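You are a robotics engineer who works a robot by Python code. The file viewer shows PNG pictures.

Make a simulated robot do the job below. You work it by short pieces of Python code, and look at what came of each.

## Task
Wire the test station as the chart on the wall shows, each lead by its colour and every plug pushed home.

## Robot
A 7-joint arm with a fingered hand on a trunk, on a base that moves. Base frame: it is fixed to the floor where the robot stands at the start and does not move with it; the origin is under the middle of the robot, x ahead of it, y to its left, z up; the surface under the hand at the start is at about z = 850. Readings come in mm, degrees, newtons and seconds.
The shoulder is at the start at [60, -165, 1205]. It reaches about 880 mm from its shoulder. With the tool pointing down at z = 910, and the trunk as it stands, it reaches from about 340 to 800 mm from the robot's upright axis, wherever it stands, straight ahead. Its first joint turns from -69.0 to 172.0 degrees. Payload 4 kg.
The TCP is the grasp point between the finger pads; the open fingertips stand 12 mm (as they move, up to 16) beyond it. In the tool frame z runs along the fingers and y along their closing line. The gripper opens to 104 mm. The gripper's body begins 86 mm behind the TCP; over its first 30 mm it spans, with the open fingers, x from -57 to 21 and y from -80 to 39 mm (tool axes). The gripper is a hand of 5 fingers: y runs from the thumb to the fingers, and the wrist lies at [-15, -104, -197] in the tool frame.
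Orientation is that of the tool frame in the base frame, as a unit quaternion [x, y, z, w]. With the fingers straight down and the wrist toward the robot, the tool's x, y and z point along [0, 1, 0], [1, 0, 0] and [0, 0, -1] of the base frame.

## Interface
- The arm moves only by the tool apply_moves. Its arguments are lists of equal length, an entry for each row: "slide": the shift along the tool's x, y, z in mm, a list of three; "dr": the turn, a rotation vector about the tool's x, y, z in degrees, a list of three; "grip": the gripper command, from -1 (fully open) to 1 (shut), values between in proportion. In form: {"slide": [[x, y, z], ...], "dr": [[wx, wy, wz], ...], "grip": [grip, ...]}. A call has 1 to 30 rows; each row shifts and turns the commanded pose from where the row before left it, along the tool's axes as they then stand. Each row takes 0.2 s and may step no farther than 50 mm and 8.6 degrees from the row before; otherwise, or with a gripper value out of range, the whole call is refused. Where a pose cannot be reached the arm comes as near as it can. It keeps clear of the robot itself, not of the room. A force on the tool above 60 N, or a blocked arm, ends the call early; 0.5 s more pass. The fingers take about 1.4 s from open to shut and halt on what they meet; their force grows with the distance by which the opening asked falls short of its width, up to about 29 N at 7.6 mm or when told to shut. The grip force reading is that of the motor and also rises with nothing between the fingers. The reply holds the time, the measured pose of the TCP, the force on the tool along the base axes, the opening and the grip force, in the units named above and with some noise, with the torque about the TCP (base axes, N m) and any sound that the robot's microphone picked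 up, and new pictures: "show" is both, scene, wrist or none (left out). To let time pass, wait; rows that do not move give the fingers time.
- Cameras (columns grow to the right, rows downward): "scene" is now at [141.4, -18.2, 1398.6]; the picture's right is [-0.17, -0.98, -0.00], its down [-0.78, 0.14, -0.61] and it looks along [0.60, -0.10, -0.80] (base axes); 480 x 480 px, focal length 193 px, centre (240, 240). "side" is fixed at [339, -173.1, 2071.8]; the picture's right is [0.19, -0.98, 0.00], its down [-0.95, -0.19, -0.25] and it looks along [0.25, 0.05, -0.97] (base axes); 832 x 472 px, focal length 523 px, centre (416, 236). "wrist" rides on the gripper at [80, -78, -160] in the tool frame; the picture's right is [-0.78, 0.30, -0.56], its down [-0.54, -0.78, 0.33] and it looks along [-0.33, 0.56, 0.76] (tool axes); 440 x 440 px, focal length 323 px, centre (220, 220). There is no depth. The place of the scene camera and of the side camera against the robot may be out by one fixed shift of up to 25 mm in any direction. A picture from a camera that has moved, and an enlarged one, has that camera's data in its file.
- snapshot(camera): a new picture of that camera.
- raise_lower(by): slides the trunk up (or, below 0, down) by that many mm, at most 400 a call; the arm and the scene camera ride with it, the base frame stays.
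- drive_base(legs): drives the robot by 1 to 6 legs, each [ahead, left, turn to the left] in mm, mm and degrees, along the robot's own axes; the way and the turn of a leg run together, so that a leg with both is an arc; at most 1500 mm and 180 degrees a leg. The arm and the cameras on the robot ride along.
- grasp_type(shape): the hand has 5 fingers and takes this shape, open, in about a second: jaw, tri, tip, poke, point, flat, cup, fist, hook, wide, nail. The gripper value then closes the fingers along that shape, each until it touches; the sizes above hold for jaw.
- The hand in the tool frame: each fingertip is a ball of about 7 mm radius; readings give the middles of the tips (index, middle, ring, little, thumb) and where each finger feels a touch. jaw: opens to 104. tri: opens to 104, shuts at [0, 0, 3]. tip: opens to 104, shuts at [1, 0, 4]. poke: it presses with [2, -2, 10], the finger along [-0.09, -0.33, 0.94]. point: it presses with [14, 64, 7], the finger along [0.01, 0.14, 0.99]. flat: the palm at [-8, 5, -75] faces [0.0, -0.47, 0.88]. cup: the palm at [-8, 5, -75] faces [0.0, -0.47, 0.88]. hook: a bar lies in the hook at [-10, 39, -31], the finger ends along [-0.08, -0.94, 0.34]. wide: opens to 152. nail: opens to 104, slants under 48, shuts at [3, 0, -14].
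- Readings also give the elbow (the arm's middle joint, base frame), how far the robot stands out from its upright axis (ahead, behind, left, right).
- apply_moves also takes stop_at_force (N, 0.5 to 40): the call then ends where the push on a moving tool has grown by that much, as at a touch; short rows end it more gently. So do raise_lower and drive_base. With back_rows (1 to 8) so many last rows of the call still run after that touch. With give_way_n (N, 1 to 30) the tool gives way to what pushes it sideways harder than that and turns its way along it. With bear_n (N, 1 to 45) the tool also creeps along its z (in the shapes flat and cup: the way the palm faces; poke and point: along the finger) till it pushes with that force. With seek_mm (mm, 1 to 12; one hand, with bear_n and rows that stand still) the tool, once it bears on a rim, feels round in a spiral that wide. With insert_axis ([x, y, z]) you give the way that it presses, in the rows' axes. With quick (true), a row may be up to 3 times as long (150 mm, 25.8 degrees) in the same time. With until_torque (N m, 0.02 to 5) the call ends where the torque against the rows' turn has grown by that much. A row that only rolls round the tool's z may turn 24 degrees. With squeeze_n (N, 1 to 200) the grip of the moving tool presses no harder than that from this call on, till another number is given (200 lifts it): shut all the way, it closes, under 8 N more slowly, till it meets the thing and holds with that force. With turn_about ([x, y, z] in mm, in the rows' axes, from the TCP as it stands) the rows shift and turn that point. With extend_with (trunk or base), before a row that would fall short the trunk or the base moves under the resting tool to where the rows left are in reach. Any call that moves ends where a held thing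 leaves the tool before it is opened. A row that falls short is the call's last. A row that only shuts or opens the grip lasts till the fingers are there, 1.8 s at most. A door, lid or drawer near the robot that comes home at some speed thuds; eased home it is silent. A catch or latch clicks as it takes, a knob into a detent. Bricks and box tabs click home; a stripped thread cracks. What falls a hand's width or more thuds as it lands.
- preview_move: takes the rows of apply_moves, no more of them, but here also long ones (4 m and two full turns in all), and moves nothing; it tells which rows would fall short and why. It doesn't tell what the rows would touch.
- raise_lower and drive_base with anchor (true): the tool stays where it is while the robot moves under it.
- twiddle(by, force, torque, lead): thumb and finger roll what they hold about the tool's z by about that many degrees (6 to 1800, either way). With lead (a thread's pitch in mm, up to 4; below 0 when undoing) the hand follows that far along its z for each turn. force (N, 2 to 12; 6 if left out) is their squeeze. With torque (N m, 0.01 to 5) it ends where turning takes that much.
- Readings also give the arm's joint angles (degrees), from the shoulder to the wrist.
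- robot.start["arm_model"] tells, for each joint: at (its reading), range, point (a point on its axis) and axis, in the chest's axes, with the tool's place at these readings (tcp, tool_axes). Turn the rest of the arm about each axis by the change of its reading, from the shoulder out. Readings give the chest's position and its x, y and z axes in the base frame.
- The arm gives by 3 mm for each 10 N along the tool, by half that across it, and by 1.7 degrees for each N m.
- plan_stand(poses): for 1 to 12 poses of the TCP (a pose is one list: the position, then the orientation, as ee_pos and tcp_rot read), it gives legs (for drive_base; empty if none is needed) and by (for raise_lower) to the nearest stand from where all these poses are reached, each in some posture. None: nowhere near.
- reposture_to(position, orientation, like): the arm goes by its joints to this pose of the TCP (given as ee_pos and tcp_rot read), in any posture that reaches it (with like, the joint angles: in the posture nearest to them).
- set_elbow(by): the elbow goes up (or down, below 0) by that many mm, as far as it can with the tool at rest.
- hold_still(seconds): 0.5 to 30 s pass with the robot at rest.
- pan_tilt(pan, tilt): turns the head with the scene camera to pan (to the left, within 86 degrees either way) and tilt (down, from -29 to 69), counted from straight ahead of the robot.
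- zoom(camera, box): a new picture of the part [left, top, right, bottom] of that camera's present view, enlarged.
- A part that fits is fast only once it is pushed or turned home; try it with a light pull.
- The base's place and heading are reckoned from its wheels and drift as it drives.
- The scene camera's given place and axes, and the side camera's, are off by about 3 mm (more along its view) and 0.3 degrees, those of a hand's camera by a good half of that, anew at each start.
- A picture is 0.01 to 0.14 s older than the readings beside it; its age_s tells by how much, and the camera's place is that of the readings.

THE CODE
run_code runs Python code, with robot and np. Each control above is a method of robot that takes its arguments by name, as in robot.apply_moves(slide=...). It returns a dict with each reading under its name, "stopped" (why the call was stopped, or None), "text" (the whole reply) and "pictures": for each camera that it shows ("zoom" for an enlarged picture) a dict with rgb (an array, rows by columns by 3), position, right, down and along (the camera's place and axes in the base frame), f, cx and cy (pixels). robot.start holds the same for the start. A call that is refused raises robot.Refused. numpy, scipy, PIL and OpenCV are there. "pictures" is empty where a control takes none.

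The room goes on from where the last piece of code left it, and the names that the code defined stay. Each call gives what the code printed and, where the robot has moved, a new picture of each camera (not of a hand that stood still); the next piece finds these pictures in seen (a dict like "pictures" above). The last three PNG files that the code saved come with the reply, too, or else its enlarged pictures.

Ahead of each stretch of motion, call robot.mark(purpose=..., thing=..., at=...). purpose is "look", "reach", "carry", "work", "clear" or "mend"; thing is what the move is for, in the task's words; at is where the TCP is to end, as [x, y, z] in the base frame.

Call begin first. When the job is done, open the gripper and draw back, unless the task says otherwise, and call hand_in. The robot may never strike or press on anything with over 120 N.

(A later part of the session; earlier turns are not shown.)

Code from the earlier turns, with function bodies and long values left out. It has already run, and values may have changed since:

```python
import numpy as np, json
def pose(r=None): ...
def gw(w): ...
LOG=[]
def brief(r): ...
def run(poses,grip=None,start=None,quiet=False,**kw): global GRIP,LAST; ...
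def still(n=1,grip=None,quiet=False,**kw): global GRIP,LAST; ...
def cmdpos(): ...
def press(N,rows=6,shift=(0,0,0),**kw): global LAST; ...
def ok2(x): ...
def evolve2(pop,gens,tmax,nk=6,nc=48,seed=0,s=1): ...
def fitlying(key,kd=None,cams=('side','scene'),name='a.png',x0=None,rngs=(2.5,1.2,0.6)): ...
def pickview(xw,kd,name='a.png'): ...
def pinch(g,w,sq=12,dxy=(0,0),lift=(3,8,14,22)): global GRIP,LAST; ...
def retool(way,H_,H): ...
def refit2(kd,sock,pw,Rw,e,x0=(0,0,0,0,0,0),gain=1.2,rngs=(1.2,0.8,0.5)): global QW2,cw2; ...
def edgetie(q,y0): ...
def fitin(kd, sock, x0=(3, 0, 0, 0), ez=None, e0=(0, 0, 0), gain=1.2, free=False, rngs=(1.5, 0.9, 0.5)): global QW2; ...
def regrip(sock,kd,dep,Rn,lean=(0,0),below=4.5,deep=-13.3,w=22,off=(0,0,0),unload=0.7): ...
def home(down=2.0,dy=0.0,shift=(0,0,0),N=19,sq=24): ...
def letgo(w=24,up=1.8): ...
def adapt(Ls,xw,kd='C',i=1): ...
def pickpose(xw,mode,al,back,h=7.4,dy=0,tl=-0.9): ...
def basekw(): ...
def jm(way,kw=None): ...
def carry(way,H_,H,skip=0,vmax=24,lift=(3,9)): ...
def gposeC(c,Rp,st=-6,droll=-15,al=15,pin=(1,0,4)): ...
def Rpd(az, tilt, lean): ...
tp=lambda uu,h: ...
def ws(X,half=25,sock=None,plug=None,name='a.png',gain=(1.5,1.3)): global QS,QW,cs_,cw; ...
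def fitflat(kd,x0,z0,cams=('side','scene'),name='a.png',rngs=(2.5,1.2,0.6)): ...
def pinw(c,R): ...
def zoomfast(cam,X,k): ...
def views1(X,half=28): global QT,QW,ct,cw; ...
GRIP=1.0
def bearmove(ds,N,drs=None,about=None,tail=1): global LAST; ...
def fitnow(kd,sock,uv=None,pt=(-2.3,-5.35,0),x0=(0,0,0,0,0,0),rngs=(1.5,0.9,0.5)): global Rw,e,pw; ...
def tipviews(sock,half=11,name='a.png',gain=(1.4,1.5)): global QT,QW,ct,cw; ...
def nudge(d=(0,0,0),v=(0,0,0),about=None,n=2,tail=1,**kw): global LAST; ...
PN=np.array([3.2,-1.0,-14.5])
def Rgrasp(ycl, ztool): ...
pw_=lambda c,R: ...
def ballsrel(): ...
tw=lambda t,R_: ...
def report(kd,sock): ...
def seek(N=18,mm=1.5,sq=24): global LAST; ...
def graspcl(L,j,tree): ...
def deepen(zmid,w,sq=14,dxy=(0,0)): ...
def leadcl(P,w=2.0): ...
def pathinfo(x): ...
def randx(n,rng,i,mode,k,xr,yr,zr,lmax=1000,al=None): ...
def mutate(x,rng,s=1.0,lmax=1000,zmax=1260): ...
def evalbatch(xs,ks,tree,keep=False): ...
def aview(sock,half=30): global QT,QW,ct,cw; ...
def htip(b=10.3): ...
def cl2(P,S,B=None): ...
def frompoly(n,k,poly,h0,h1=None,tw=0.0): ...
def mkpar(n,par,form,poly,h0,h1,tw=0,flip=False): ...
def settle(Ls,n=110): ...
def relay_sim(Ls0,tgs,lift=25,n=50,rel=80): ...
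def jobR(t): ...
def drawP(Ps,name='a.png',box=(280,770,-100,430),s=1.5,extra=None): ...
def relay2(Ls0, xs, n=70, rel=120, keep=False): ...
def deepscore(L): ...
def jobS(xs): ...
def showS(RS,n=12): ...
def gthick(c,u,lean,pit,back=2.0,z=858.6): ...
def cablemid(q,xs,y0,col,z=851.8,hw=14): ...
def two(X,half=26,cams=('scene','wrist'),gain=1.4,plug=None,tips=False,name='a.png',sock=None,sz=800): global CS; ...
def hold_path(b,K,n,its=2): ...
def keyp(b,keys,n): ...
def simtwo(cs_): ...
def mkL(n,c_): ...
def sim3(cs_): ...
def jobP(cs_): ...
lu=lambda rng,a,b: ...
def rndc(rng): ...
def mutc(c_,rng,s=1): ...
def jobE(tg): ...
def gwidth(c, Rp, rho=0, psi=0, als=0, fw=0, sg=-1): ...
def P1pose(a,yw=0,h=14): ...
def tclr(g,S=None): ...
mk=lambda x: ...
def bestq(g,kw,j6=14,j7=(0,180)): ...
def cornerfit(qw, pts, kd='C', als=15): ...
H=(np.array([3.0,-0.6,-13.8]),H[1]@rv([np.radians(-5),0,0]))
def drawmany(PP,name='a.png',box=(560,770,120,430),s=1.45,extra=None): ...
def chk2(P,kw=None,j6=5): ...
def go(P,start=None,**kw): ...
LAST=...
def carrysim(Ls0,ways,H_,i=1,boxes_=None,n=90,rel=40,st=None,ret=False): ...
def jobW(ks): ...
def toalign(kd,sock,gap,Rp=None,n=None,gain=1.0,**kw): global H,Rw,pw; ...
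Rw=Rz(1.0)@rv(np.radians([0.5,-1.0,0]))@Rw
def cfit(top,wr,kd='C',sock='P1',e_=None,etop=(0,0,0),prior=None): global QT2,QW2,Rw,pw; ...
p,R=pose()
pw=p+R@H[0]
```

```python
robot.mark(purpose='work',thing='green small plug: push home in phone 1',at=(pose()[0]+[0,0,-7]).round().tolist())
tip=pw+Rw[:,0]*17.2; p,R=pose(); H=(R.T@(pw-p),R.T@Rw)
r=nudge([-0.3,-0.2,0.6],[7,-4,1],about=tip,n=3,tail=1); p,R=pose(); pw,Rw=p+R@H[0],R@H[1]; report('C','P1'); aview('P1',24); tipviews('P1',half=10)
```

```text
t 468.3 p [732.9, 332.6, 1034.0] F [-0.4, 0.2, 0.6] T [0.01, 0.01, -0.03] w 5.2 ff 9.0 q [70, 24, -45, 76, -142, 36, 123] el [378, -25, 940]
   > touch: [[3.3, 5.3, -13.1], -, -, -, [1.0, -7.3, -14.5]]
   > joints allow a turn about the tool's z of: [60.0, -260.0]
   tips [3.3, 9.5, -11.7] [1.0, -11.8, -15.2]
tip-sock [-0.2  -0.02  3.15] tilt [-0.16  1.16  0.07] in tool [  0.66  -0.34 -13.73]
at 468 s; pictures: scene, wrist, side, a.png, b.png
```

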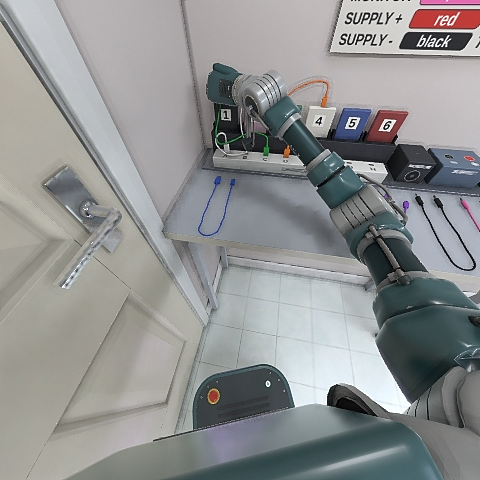

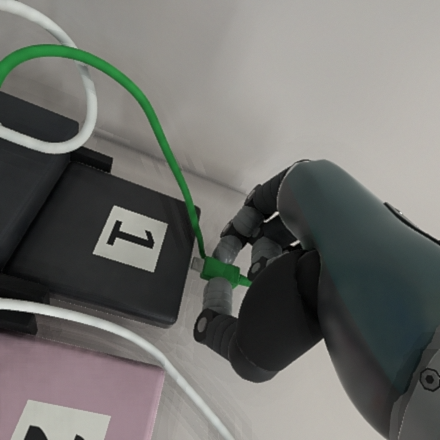

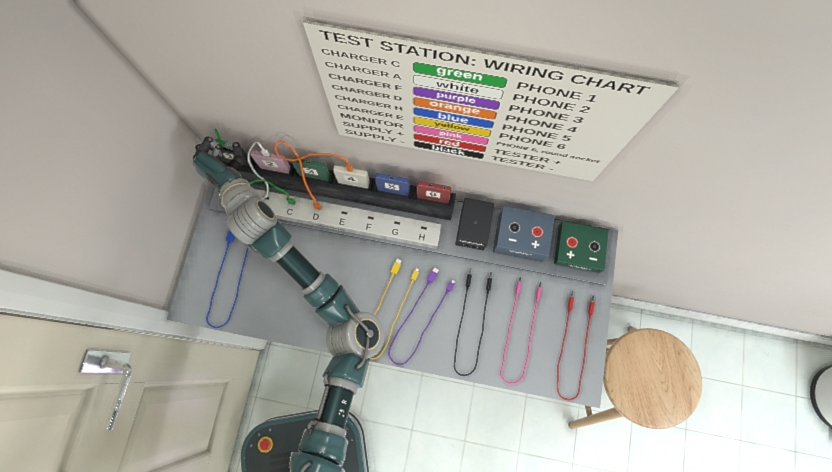

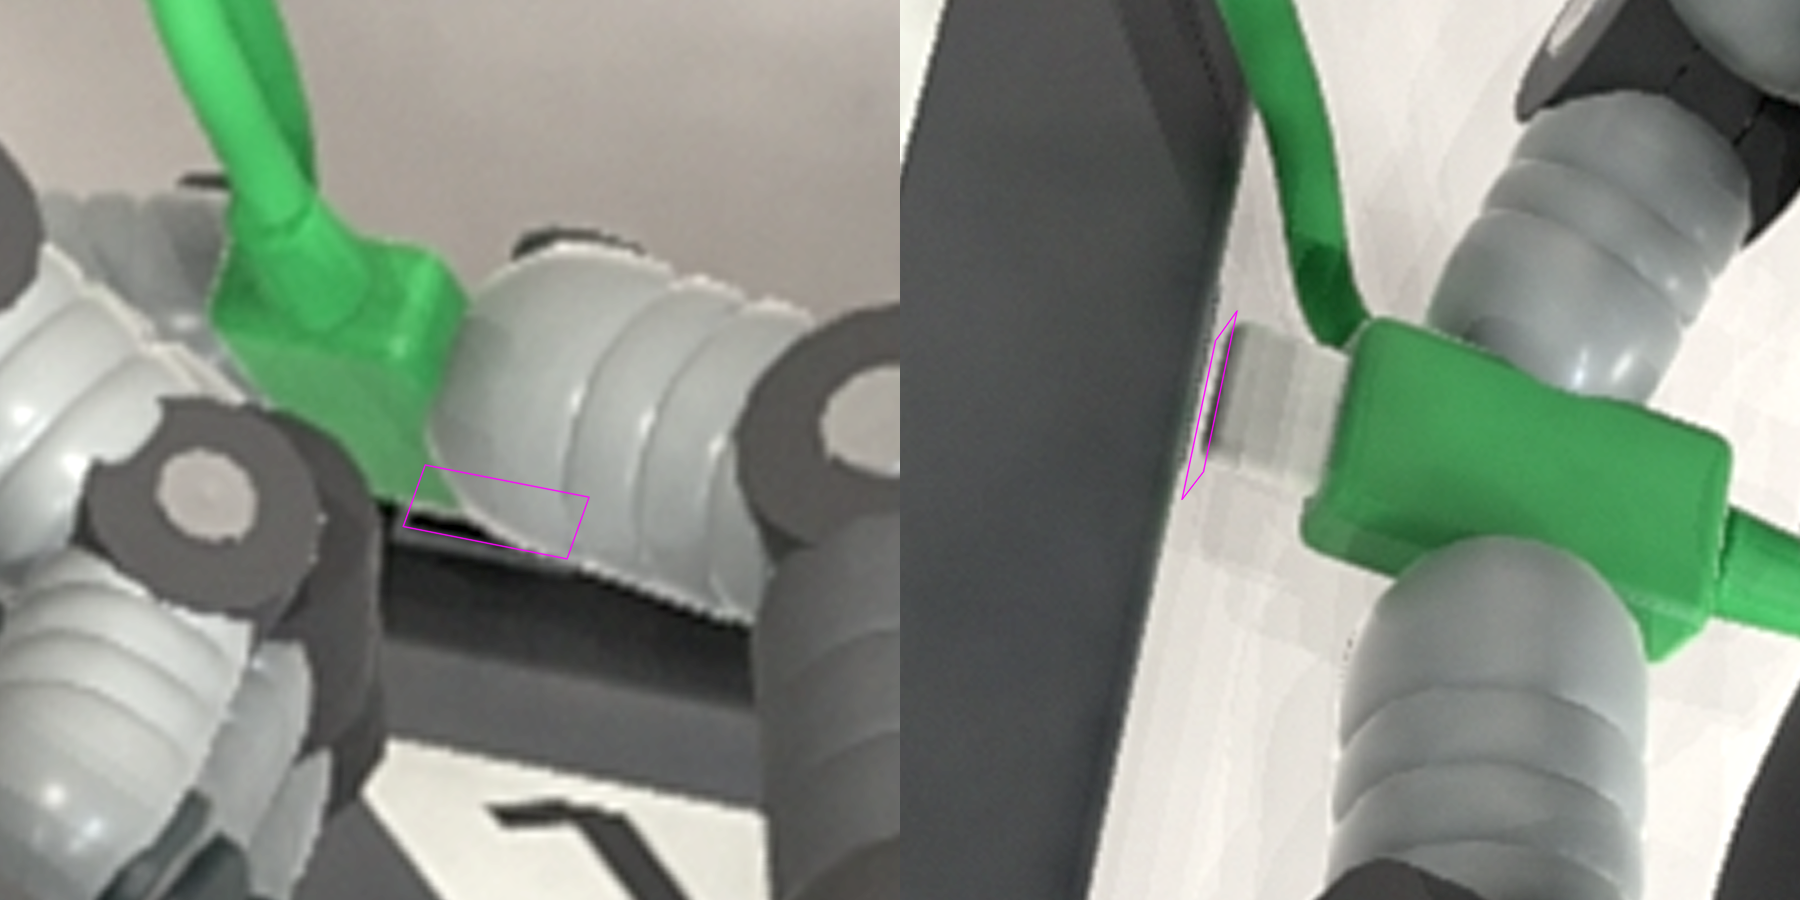

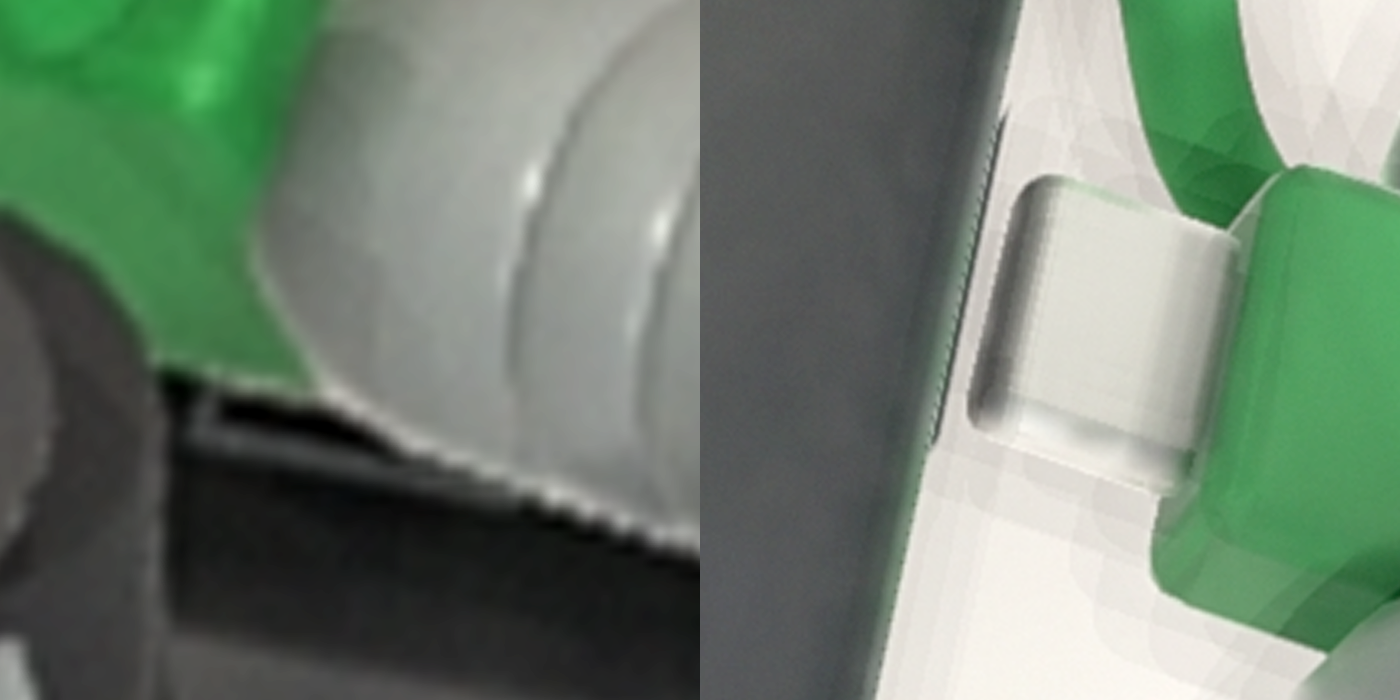

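```python
z0=pose()[0][2]; r=press(6,rows=5,shift=(0,0.3,-1),squeeze_n=11); print('went',z0-pose()[0][2]); aview('P1',24); tipviews('P1',half=10)
```

```text
t 469.5 p [732.1, 332.5, 1030.4] F [0.1, -1.0, 4.5] T [-0.01, 0.12, -0.02] w 4.9 ff 10.5 q [69, 24, -44, 76, -143, 35, 123] el [377, -24, 933]
   > mean force: [0.18, -0.25, 4.07]
   > touch: [[3.7, 4.7, -13.0], -, -, -, [0.4, -6.9, -15.0]]
   > joints allow a turn about the tool's z of: [60.0, -260.0]
   tips [3.4, 9.4, -11.8] [-0.2, -11.9, -15.1]
went 3.599999999999909
at 470 s; pictures: scene, wrist, side, a.png, b.png
```

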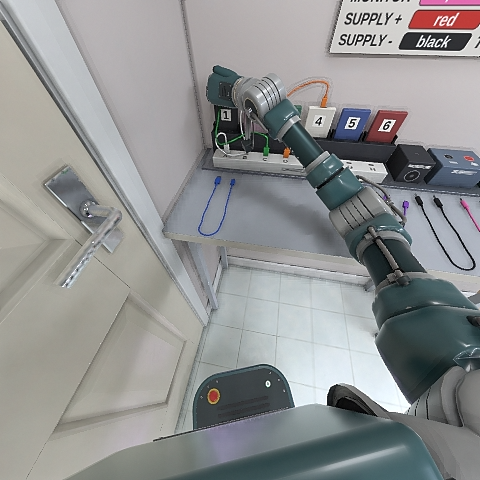

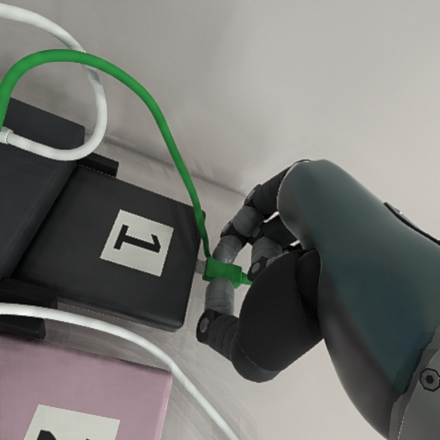

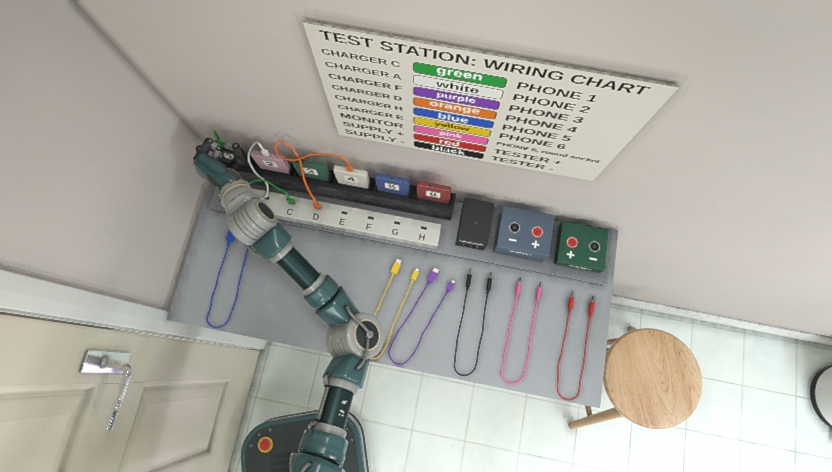

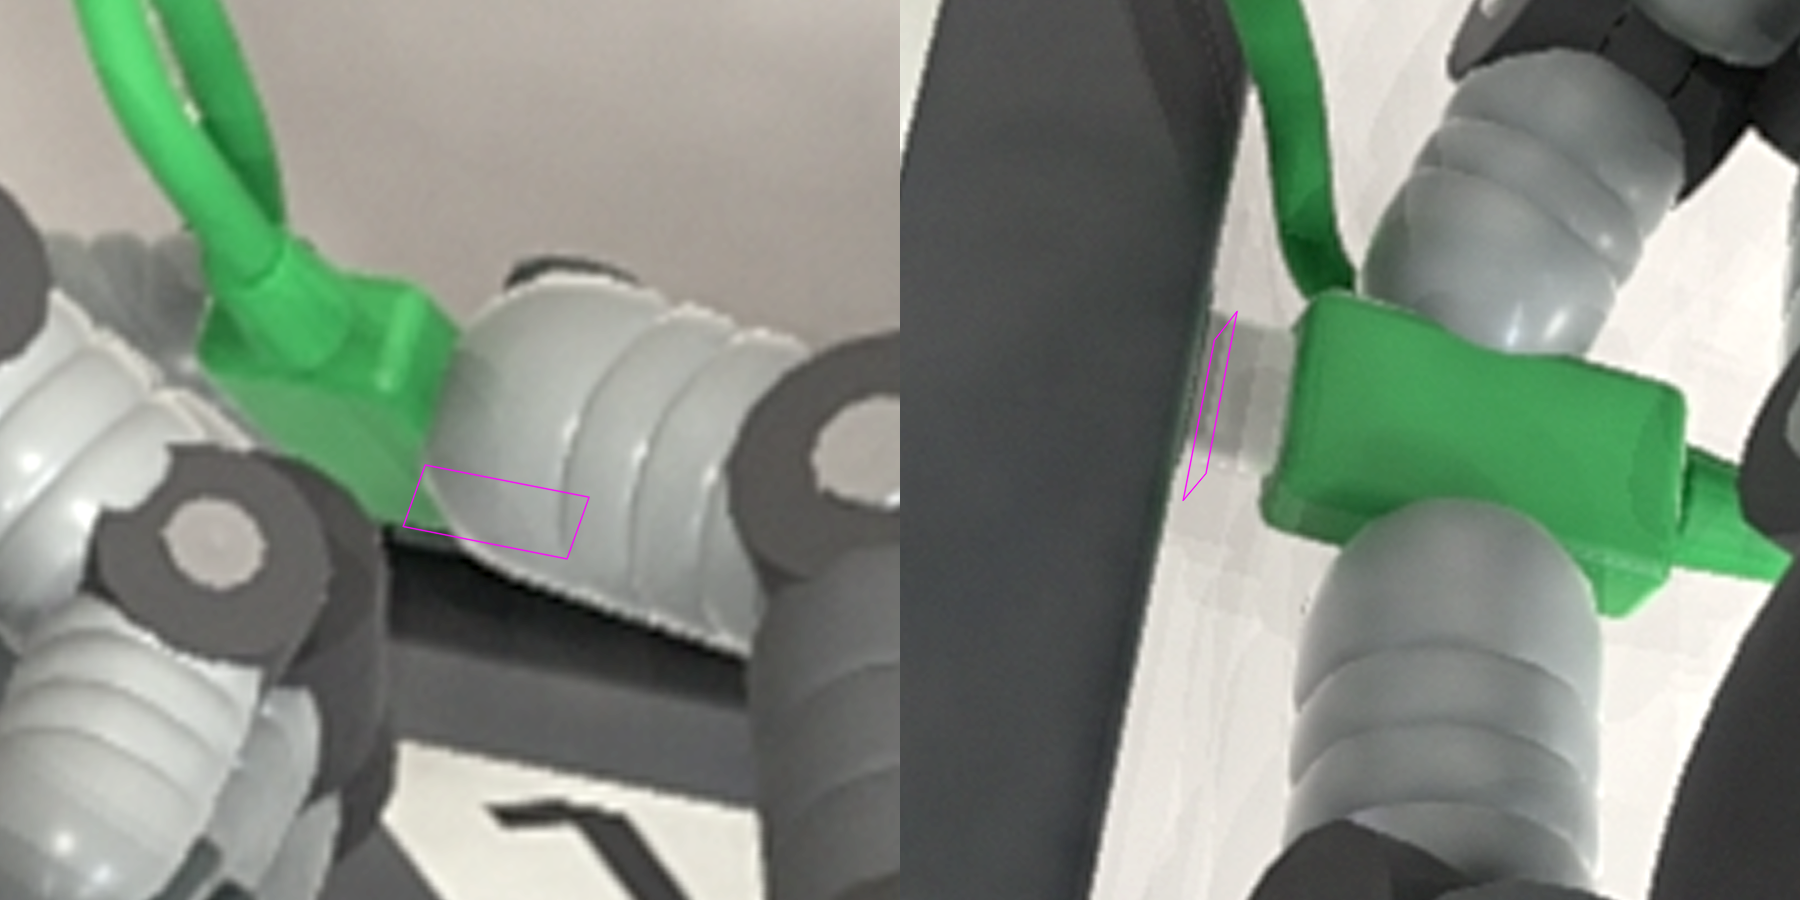

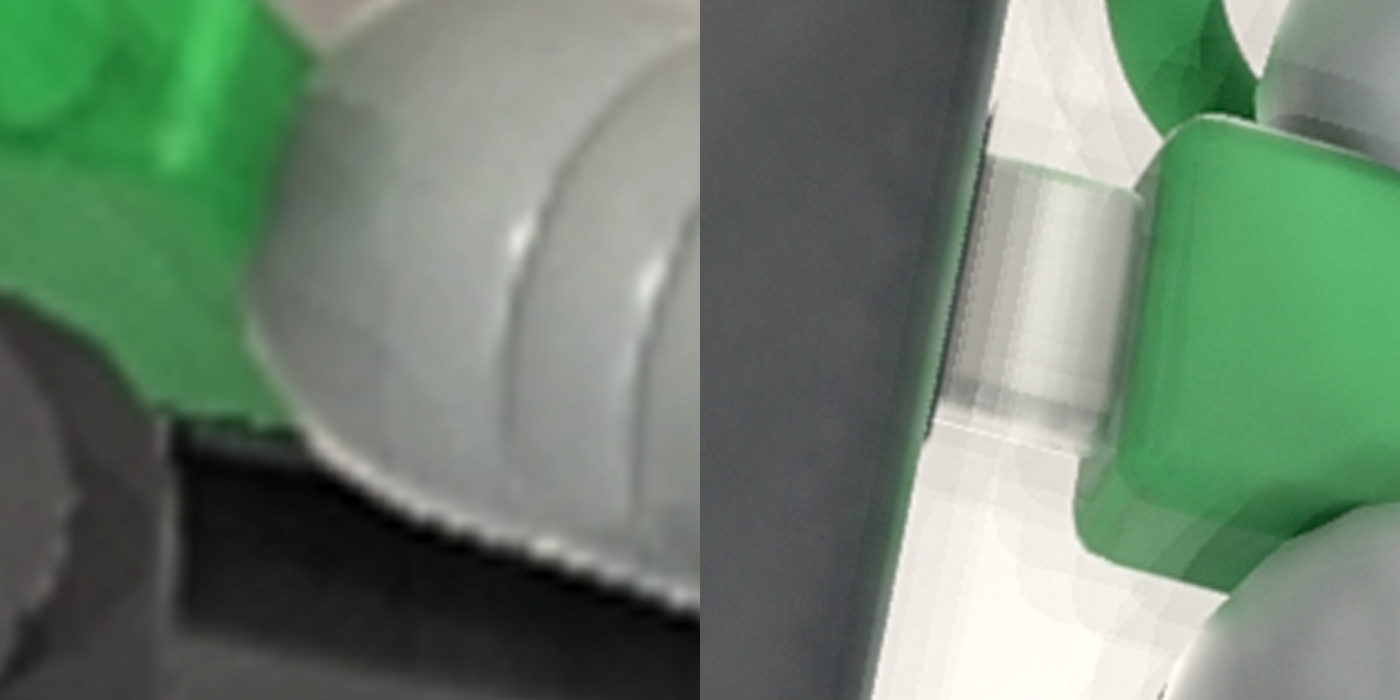

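```python
def wig(N,sq,amp=0.5,yaw=2.5,shift=(0,0,0),reps=1):
    global LAST
    p,R=pose(); ds=[np.array(shift)+[amp,0,0],[-2*amp,0,0],[amp,amp,0],[0,-2*amp,0],[0,amp,0]]; drs=[[0,0,yaw],[0,0,-2*yaw],[0,0,2*yaw],[0,0,-2*yaw],[0,0,yaw]]
    for k in range(reps-1): ds=ds+[[amp,0,0]]+ds[1:5]; drs=drs+drs[:5]
    S=[[0,0,0]]*2+[(R.T@np.array(d,float)).tolist() for d in ds]+[[0,0,0]]*2; D=[[0,0,0]]*2+[(R.T@np.array(v,float)).tolist() for v in drs]+[[0,0,0]]*2
    r=robot.apply_moves(slide=S,dr=D,grip=[GRIP]*len(S),bear_n=N,insert_axis=(R.T@[0,0,-1.0]).tolist(),turn_about=[float(x) for x in PN],squeeze_n=sq); LAST=r; LOG.append(r); brief(r); print('went',p[2]-pose()[0][2]); return r
r=wig(10,14,shift=(0.5,-0.5,0)); aview('P1',24); tipviews('P1',half=10)
```

```text
t 471.5 p [732.3, 334.8, 1026.6] F [-0.3, 1.7, 8.3] T [-0.02, 0.15, -0.02] w 4.7 ff 14.7 q [68, 24, -44, 76, -143, 35, 123] el [376, -22, 931]
   > mean force: [-0.07, 1.97, 9.18]
   > touch: [[3.8, 5.5, -12.5], -, -, -, [-0.2, -6.2, -15.9]]
   > joints allow a turn about the tool's z of: [60.0, -260.0]
   tips [5.2, 9.7, -12.3] [-1.5, -10.8, -17.0]
went 3.800000000000182
at 472 s; pictures: scene, wrist, side, a.png, b.png
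```

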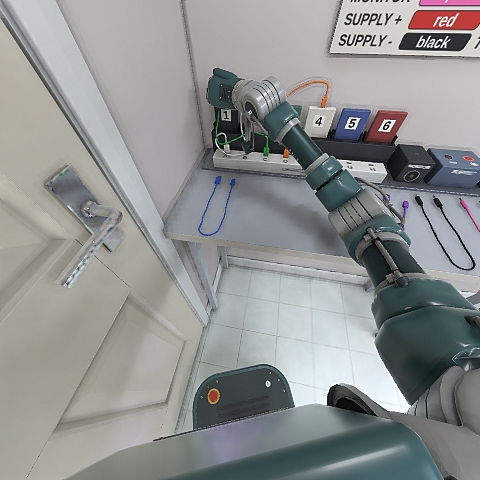

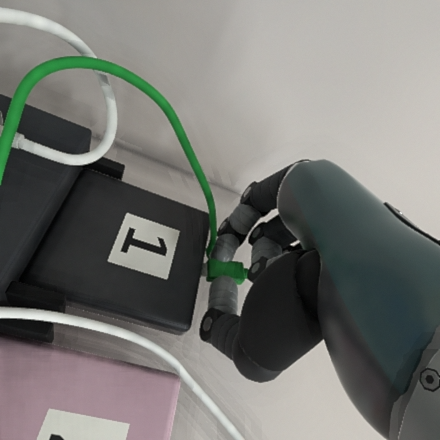

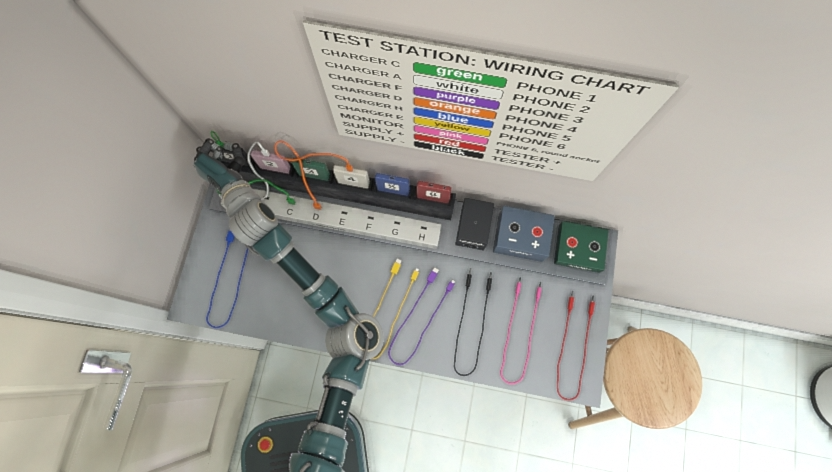

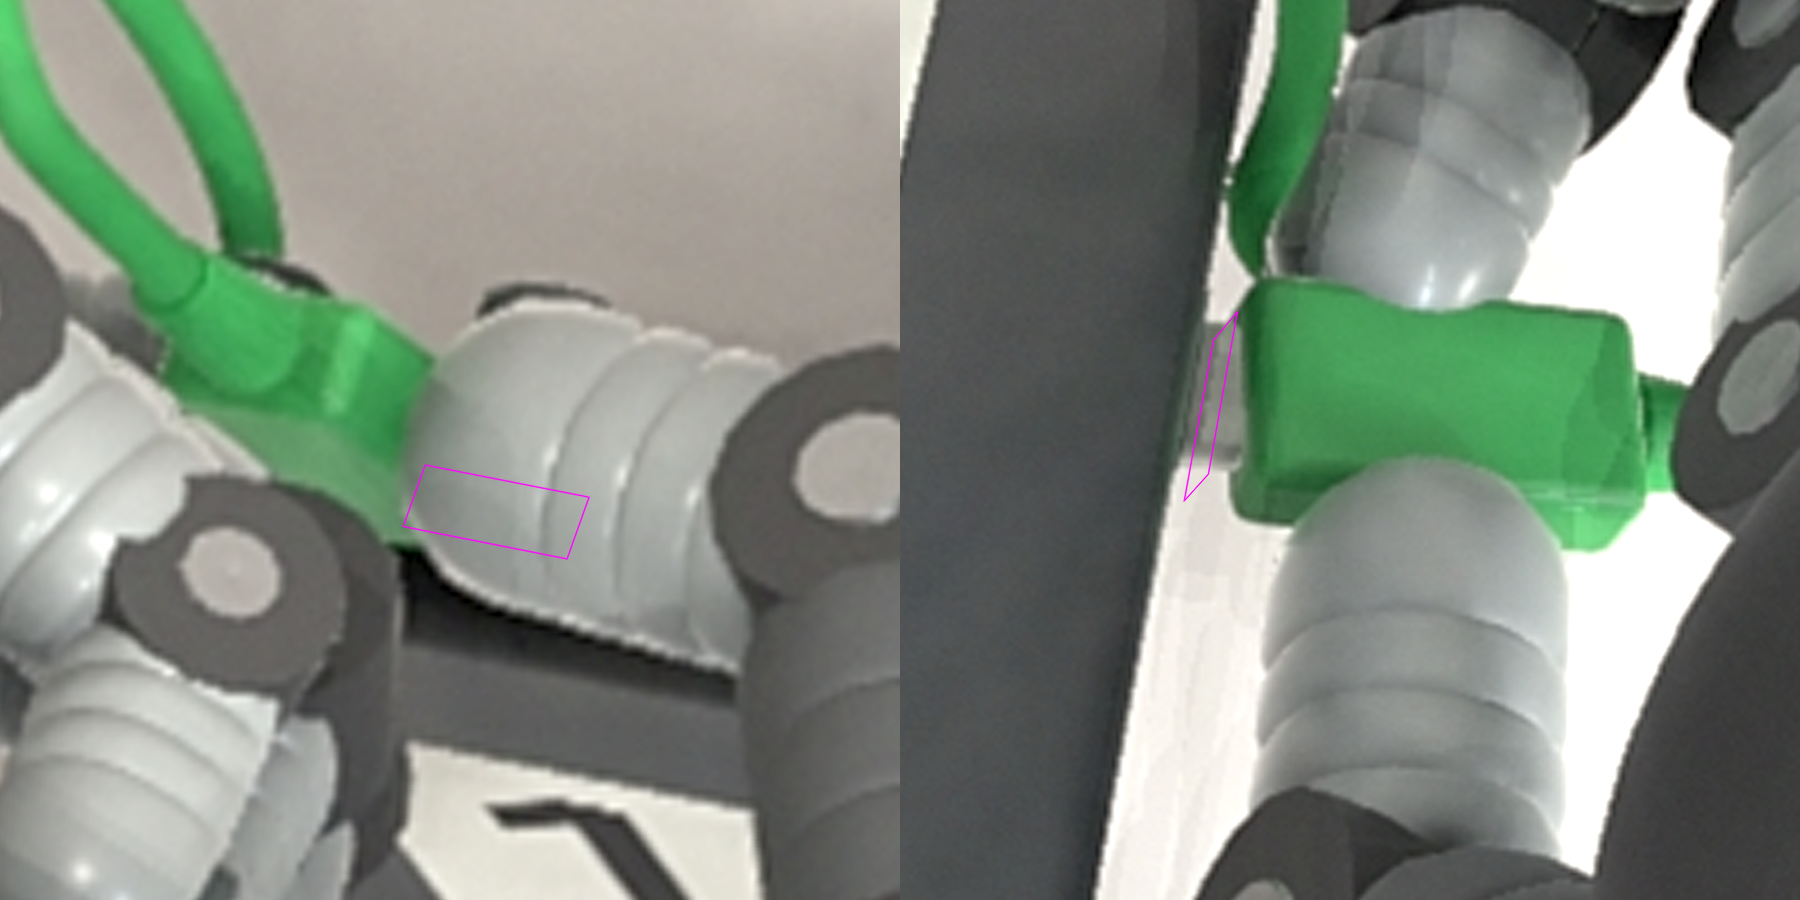

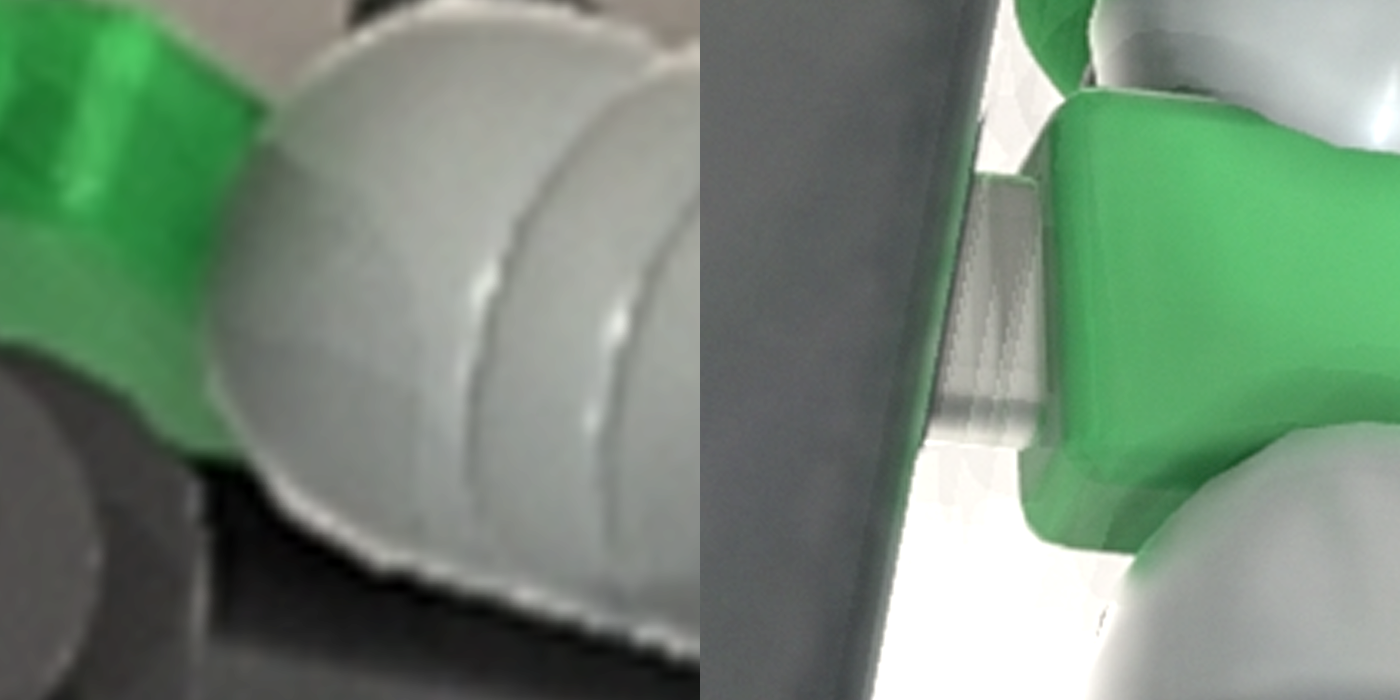

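```python
r=bearmove([[0.2,-0.9,0]]*4,9,drs=[[0.8,0,0]]*4,about=PN,tail=2); aview('P1',24); tipviews('P1',half=10)
```

```text
t 473.0 p [732.4, 331.8, 1025.8] F [0.5, 4.0, 9.8] T [0.02, 0.14, -0.05] w 4.5 ff 13.9 q [67, 24, -42, 76, -143, 32, 124] el [375, -27, 921]
   > mean force: [-0.07, 4.51, 8.74]
   > touch: [[4.0, 5.7, -12.8], -, -, -, [0.5, -4.2, -16.3]]
   > joints allow a turn about the tool's z of: [60.0, -260.0]
   tips [5.2, 9.7, -12.3] [-0.6, -10.0, -16.7]
at 473 s; pictures: scene, wrist, side, a.png, b.png
```

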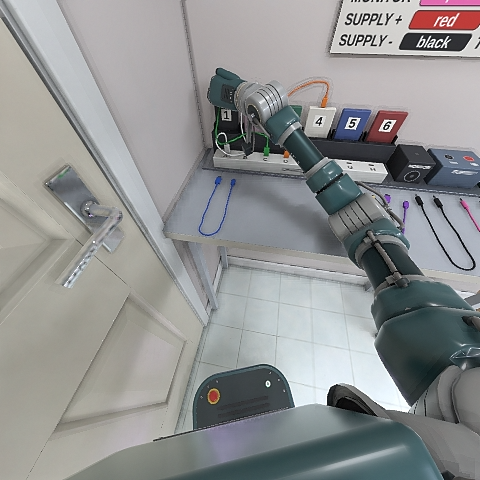

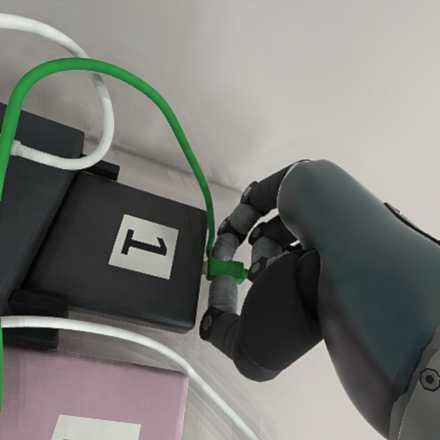

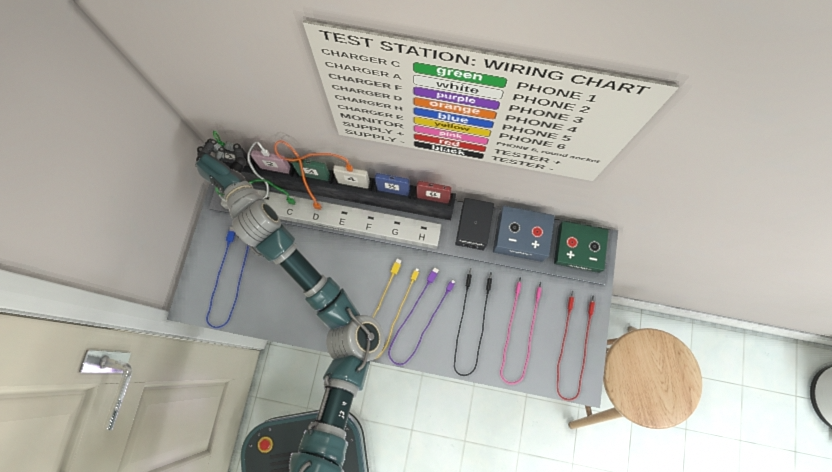

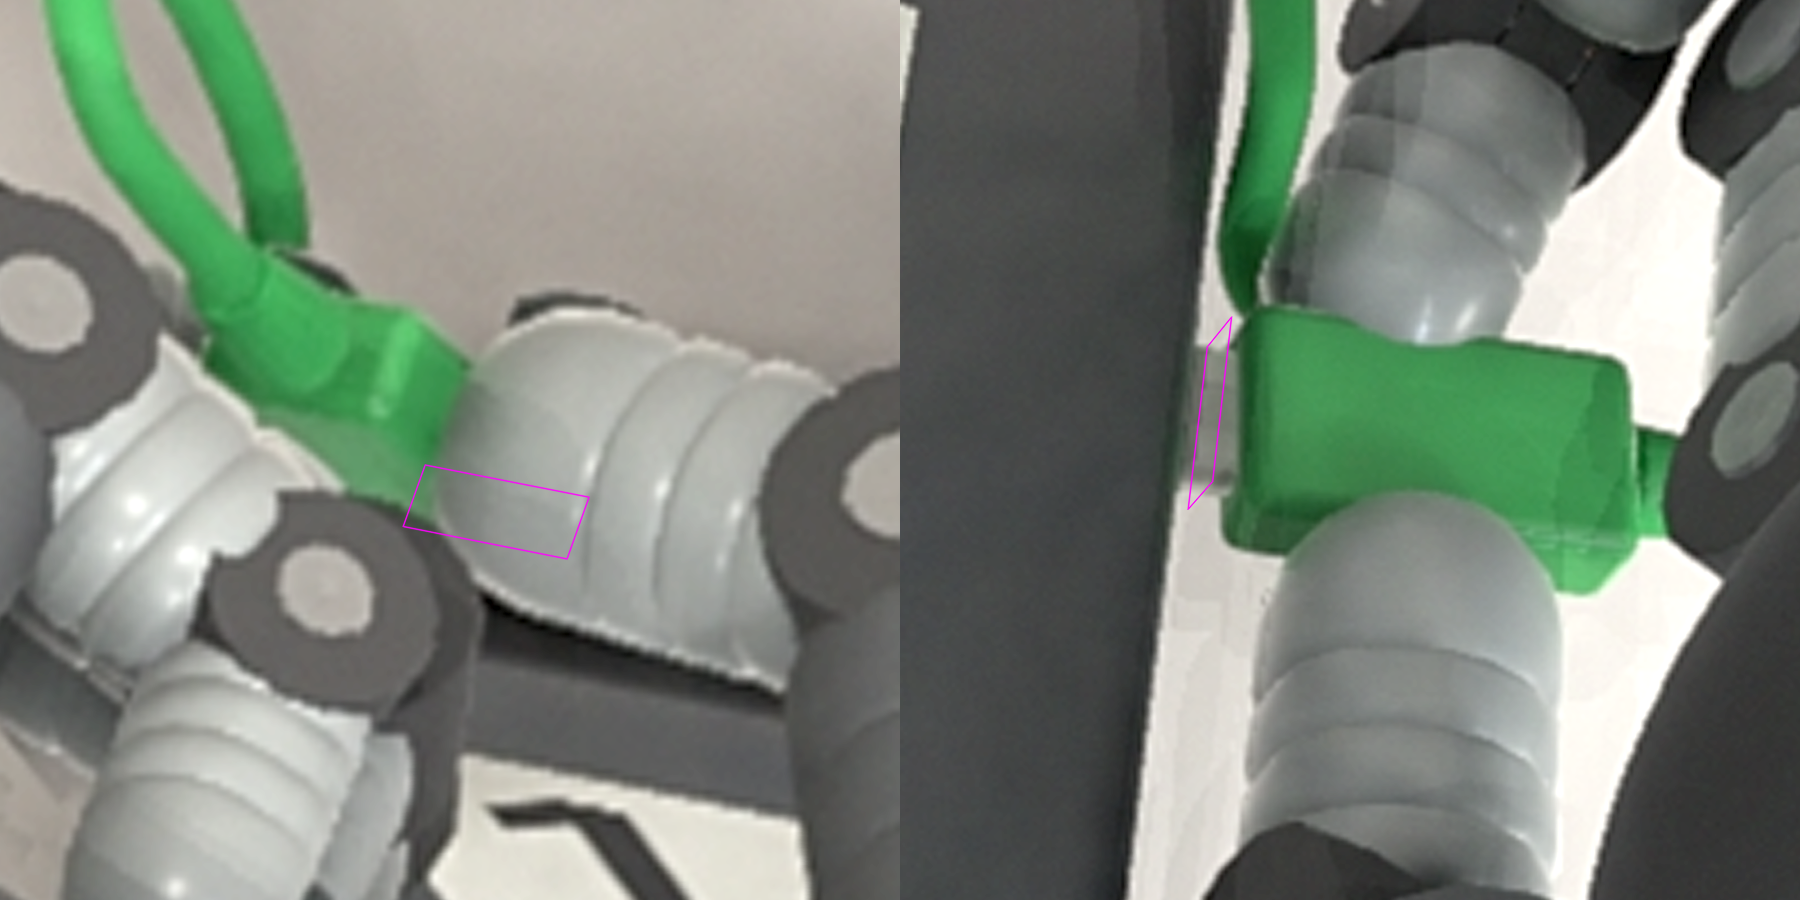

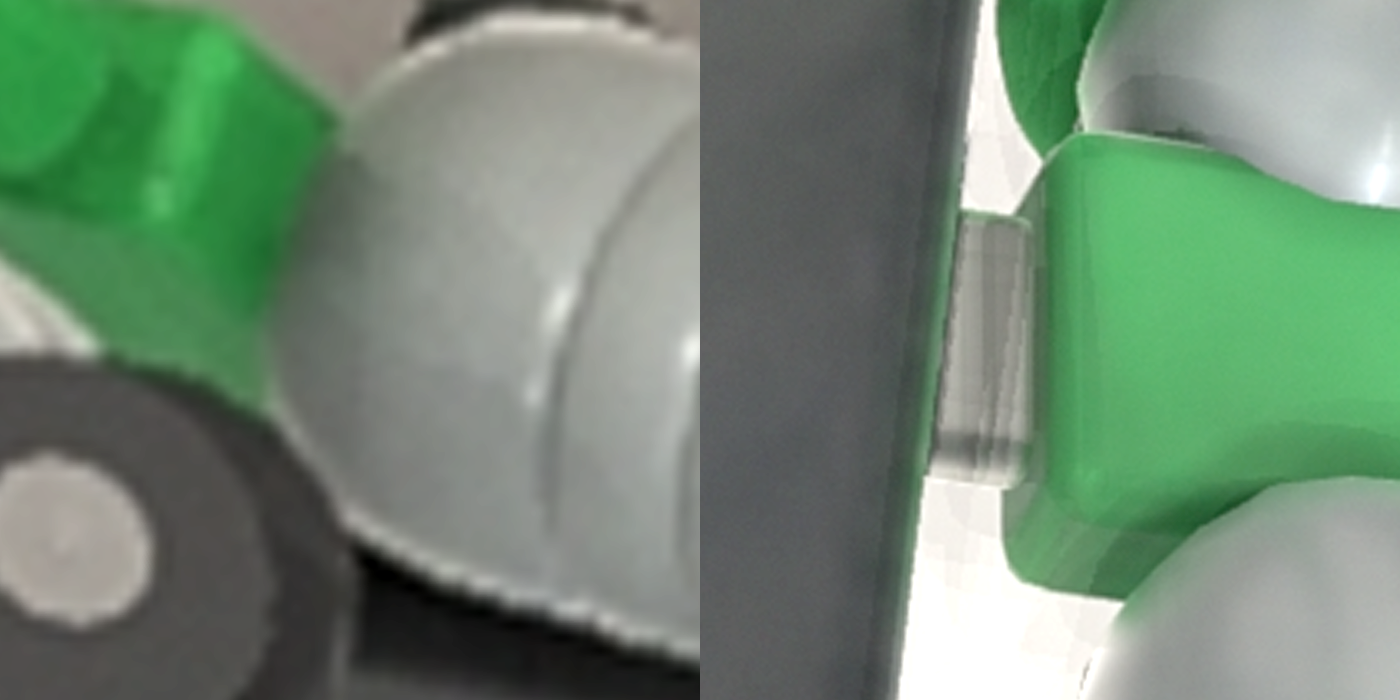

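```python
robot.mark(purpose='mend',thing='green small plug: grip it higher to push it home',at=(pose()[0]+[0,0,6]).round().tolist())
p,R=pose(); pc=cmdpos(); print(pc-p)
r=run([(pc+(p-pc)*f+[0,0,0.5],R) for f in (0.4,0.7,0.7)],start=(pc,R),squeeze_n=5); r=still(1,grip=gw(18)); r=robot.set_elbow(by=35); LAST=r; brief(r); aview('P1',24); tipviews('P1',half=10)
```

```text
[ 1.89 -2.14 -5.9 ]
t 474.1 p [732.0, 330.5, 1027.1] F [-0.7, 0.0, 3.7] T [-0.04, 0.07, -0.01] w 5.3 ff 4.9 q [67, 24, -42, 76, -143, 33, 124] el [373, -24, 923]
   > touch: [[3.6, 5.7, -12.6], -, -, -, [1.3, -6.8, -14.8]]
   > joints allow a turn about the tool's z of: [60.0, -260.0]
   tips [2.6, 9.9, -11.3] [1.5, -12.3, -14.9]
   err [-0.97 -0.66  2.57] [-0.35  0.16 -0.11]
t 476.1 p [732.2, 331.0, 1027.3] F [-0.2, -0.1, 0.6] T [-0.02, -0.01, 0.01] w 19.2 ff 0.1 q [67, 24, -42, 76, -143, 34, 124] el [373, -25, 926]
   > mean force: [-0.1, -0.37, 0.54]
   > joints allow a turn about the tool's z of: [60.0, -260.0]
   tips [3.3, 16.8, -14.5] [2.0, -17.6, -15.1]
t 477.1 p [732.5, 330.7, 1027.1] F [0.2, -0.2, 0.7] T [0.02, -0.02, -0.02] w 19.3 ff 0.1 q [73, 29, -54, 76, -144, 29, 136] el [382, -49, 957]
   tips [3.3, 16.8, -14.5] [2.0, -17.6, -15.1]
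at 477 s; pictures: scene, wrist, side, a.png, b.png
```

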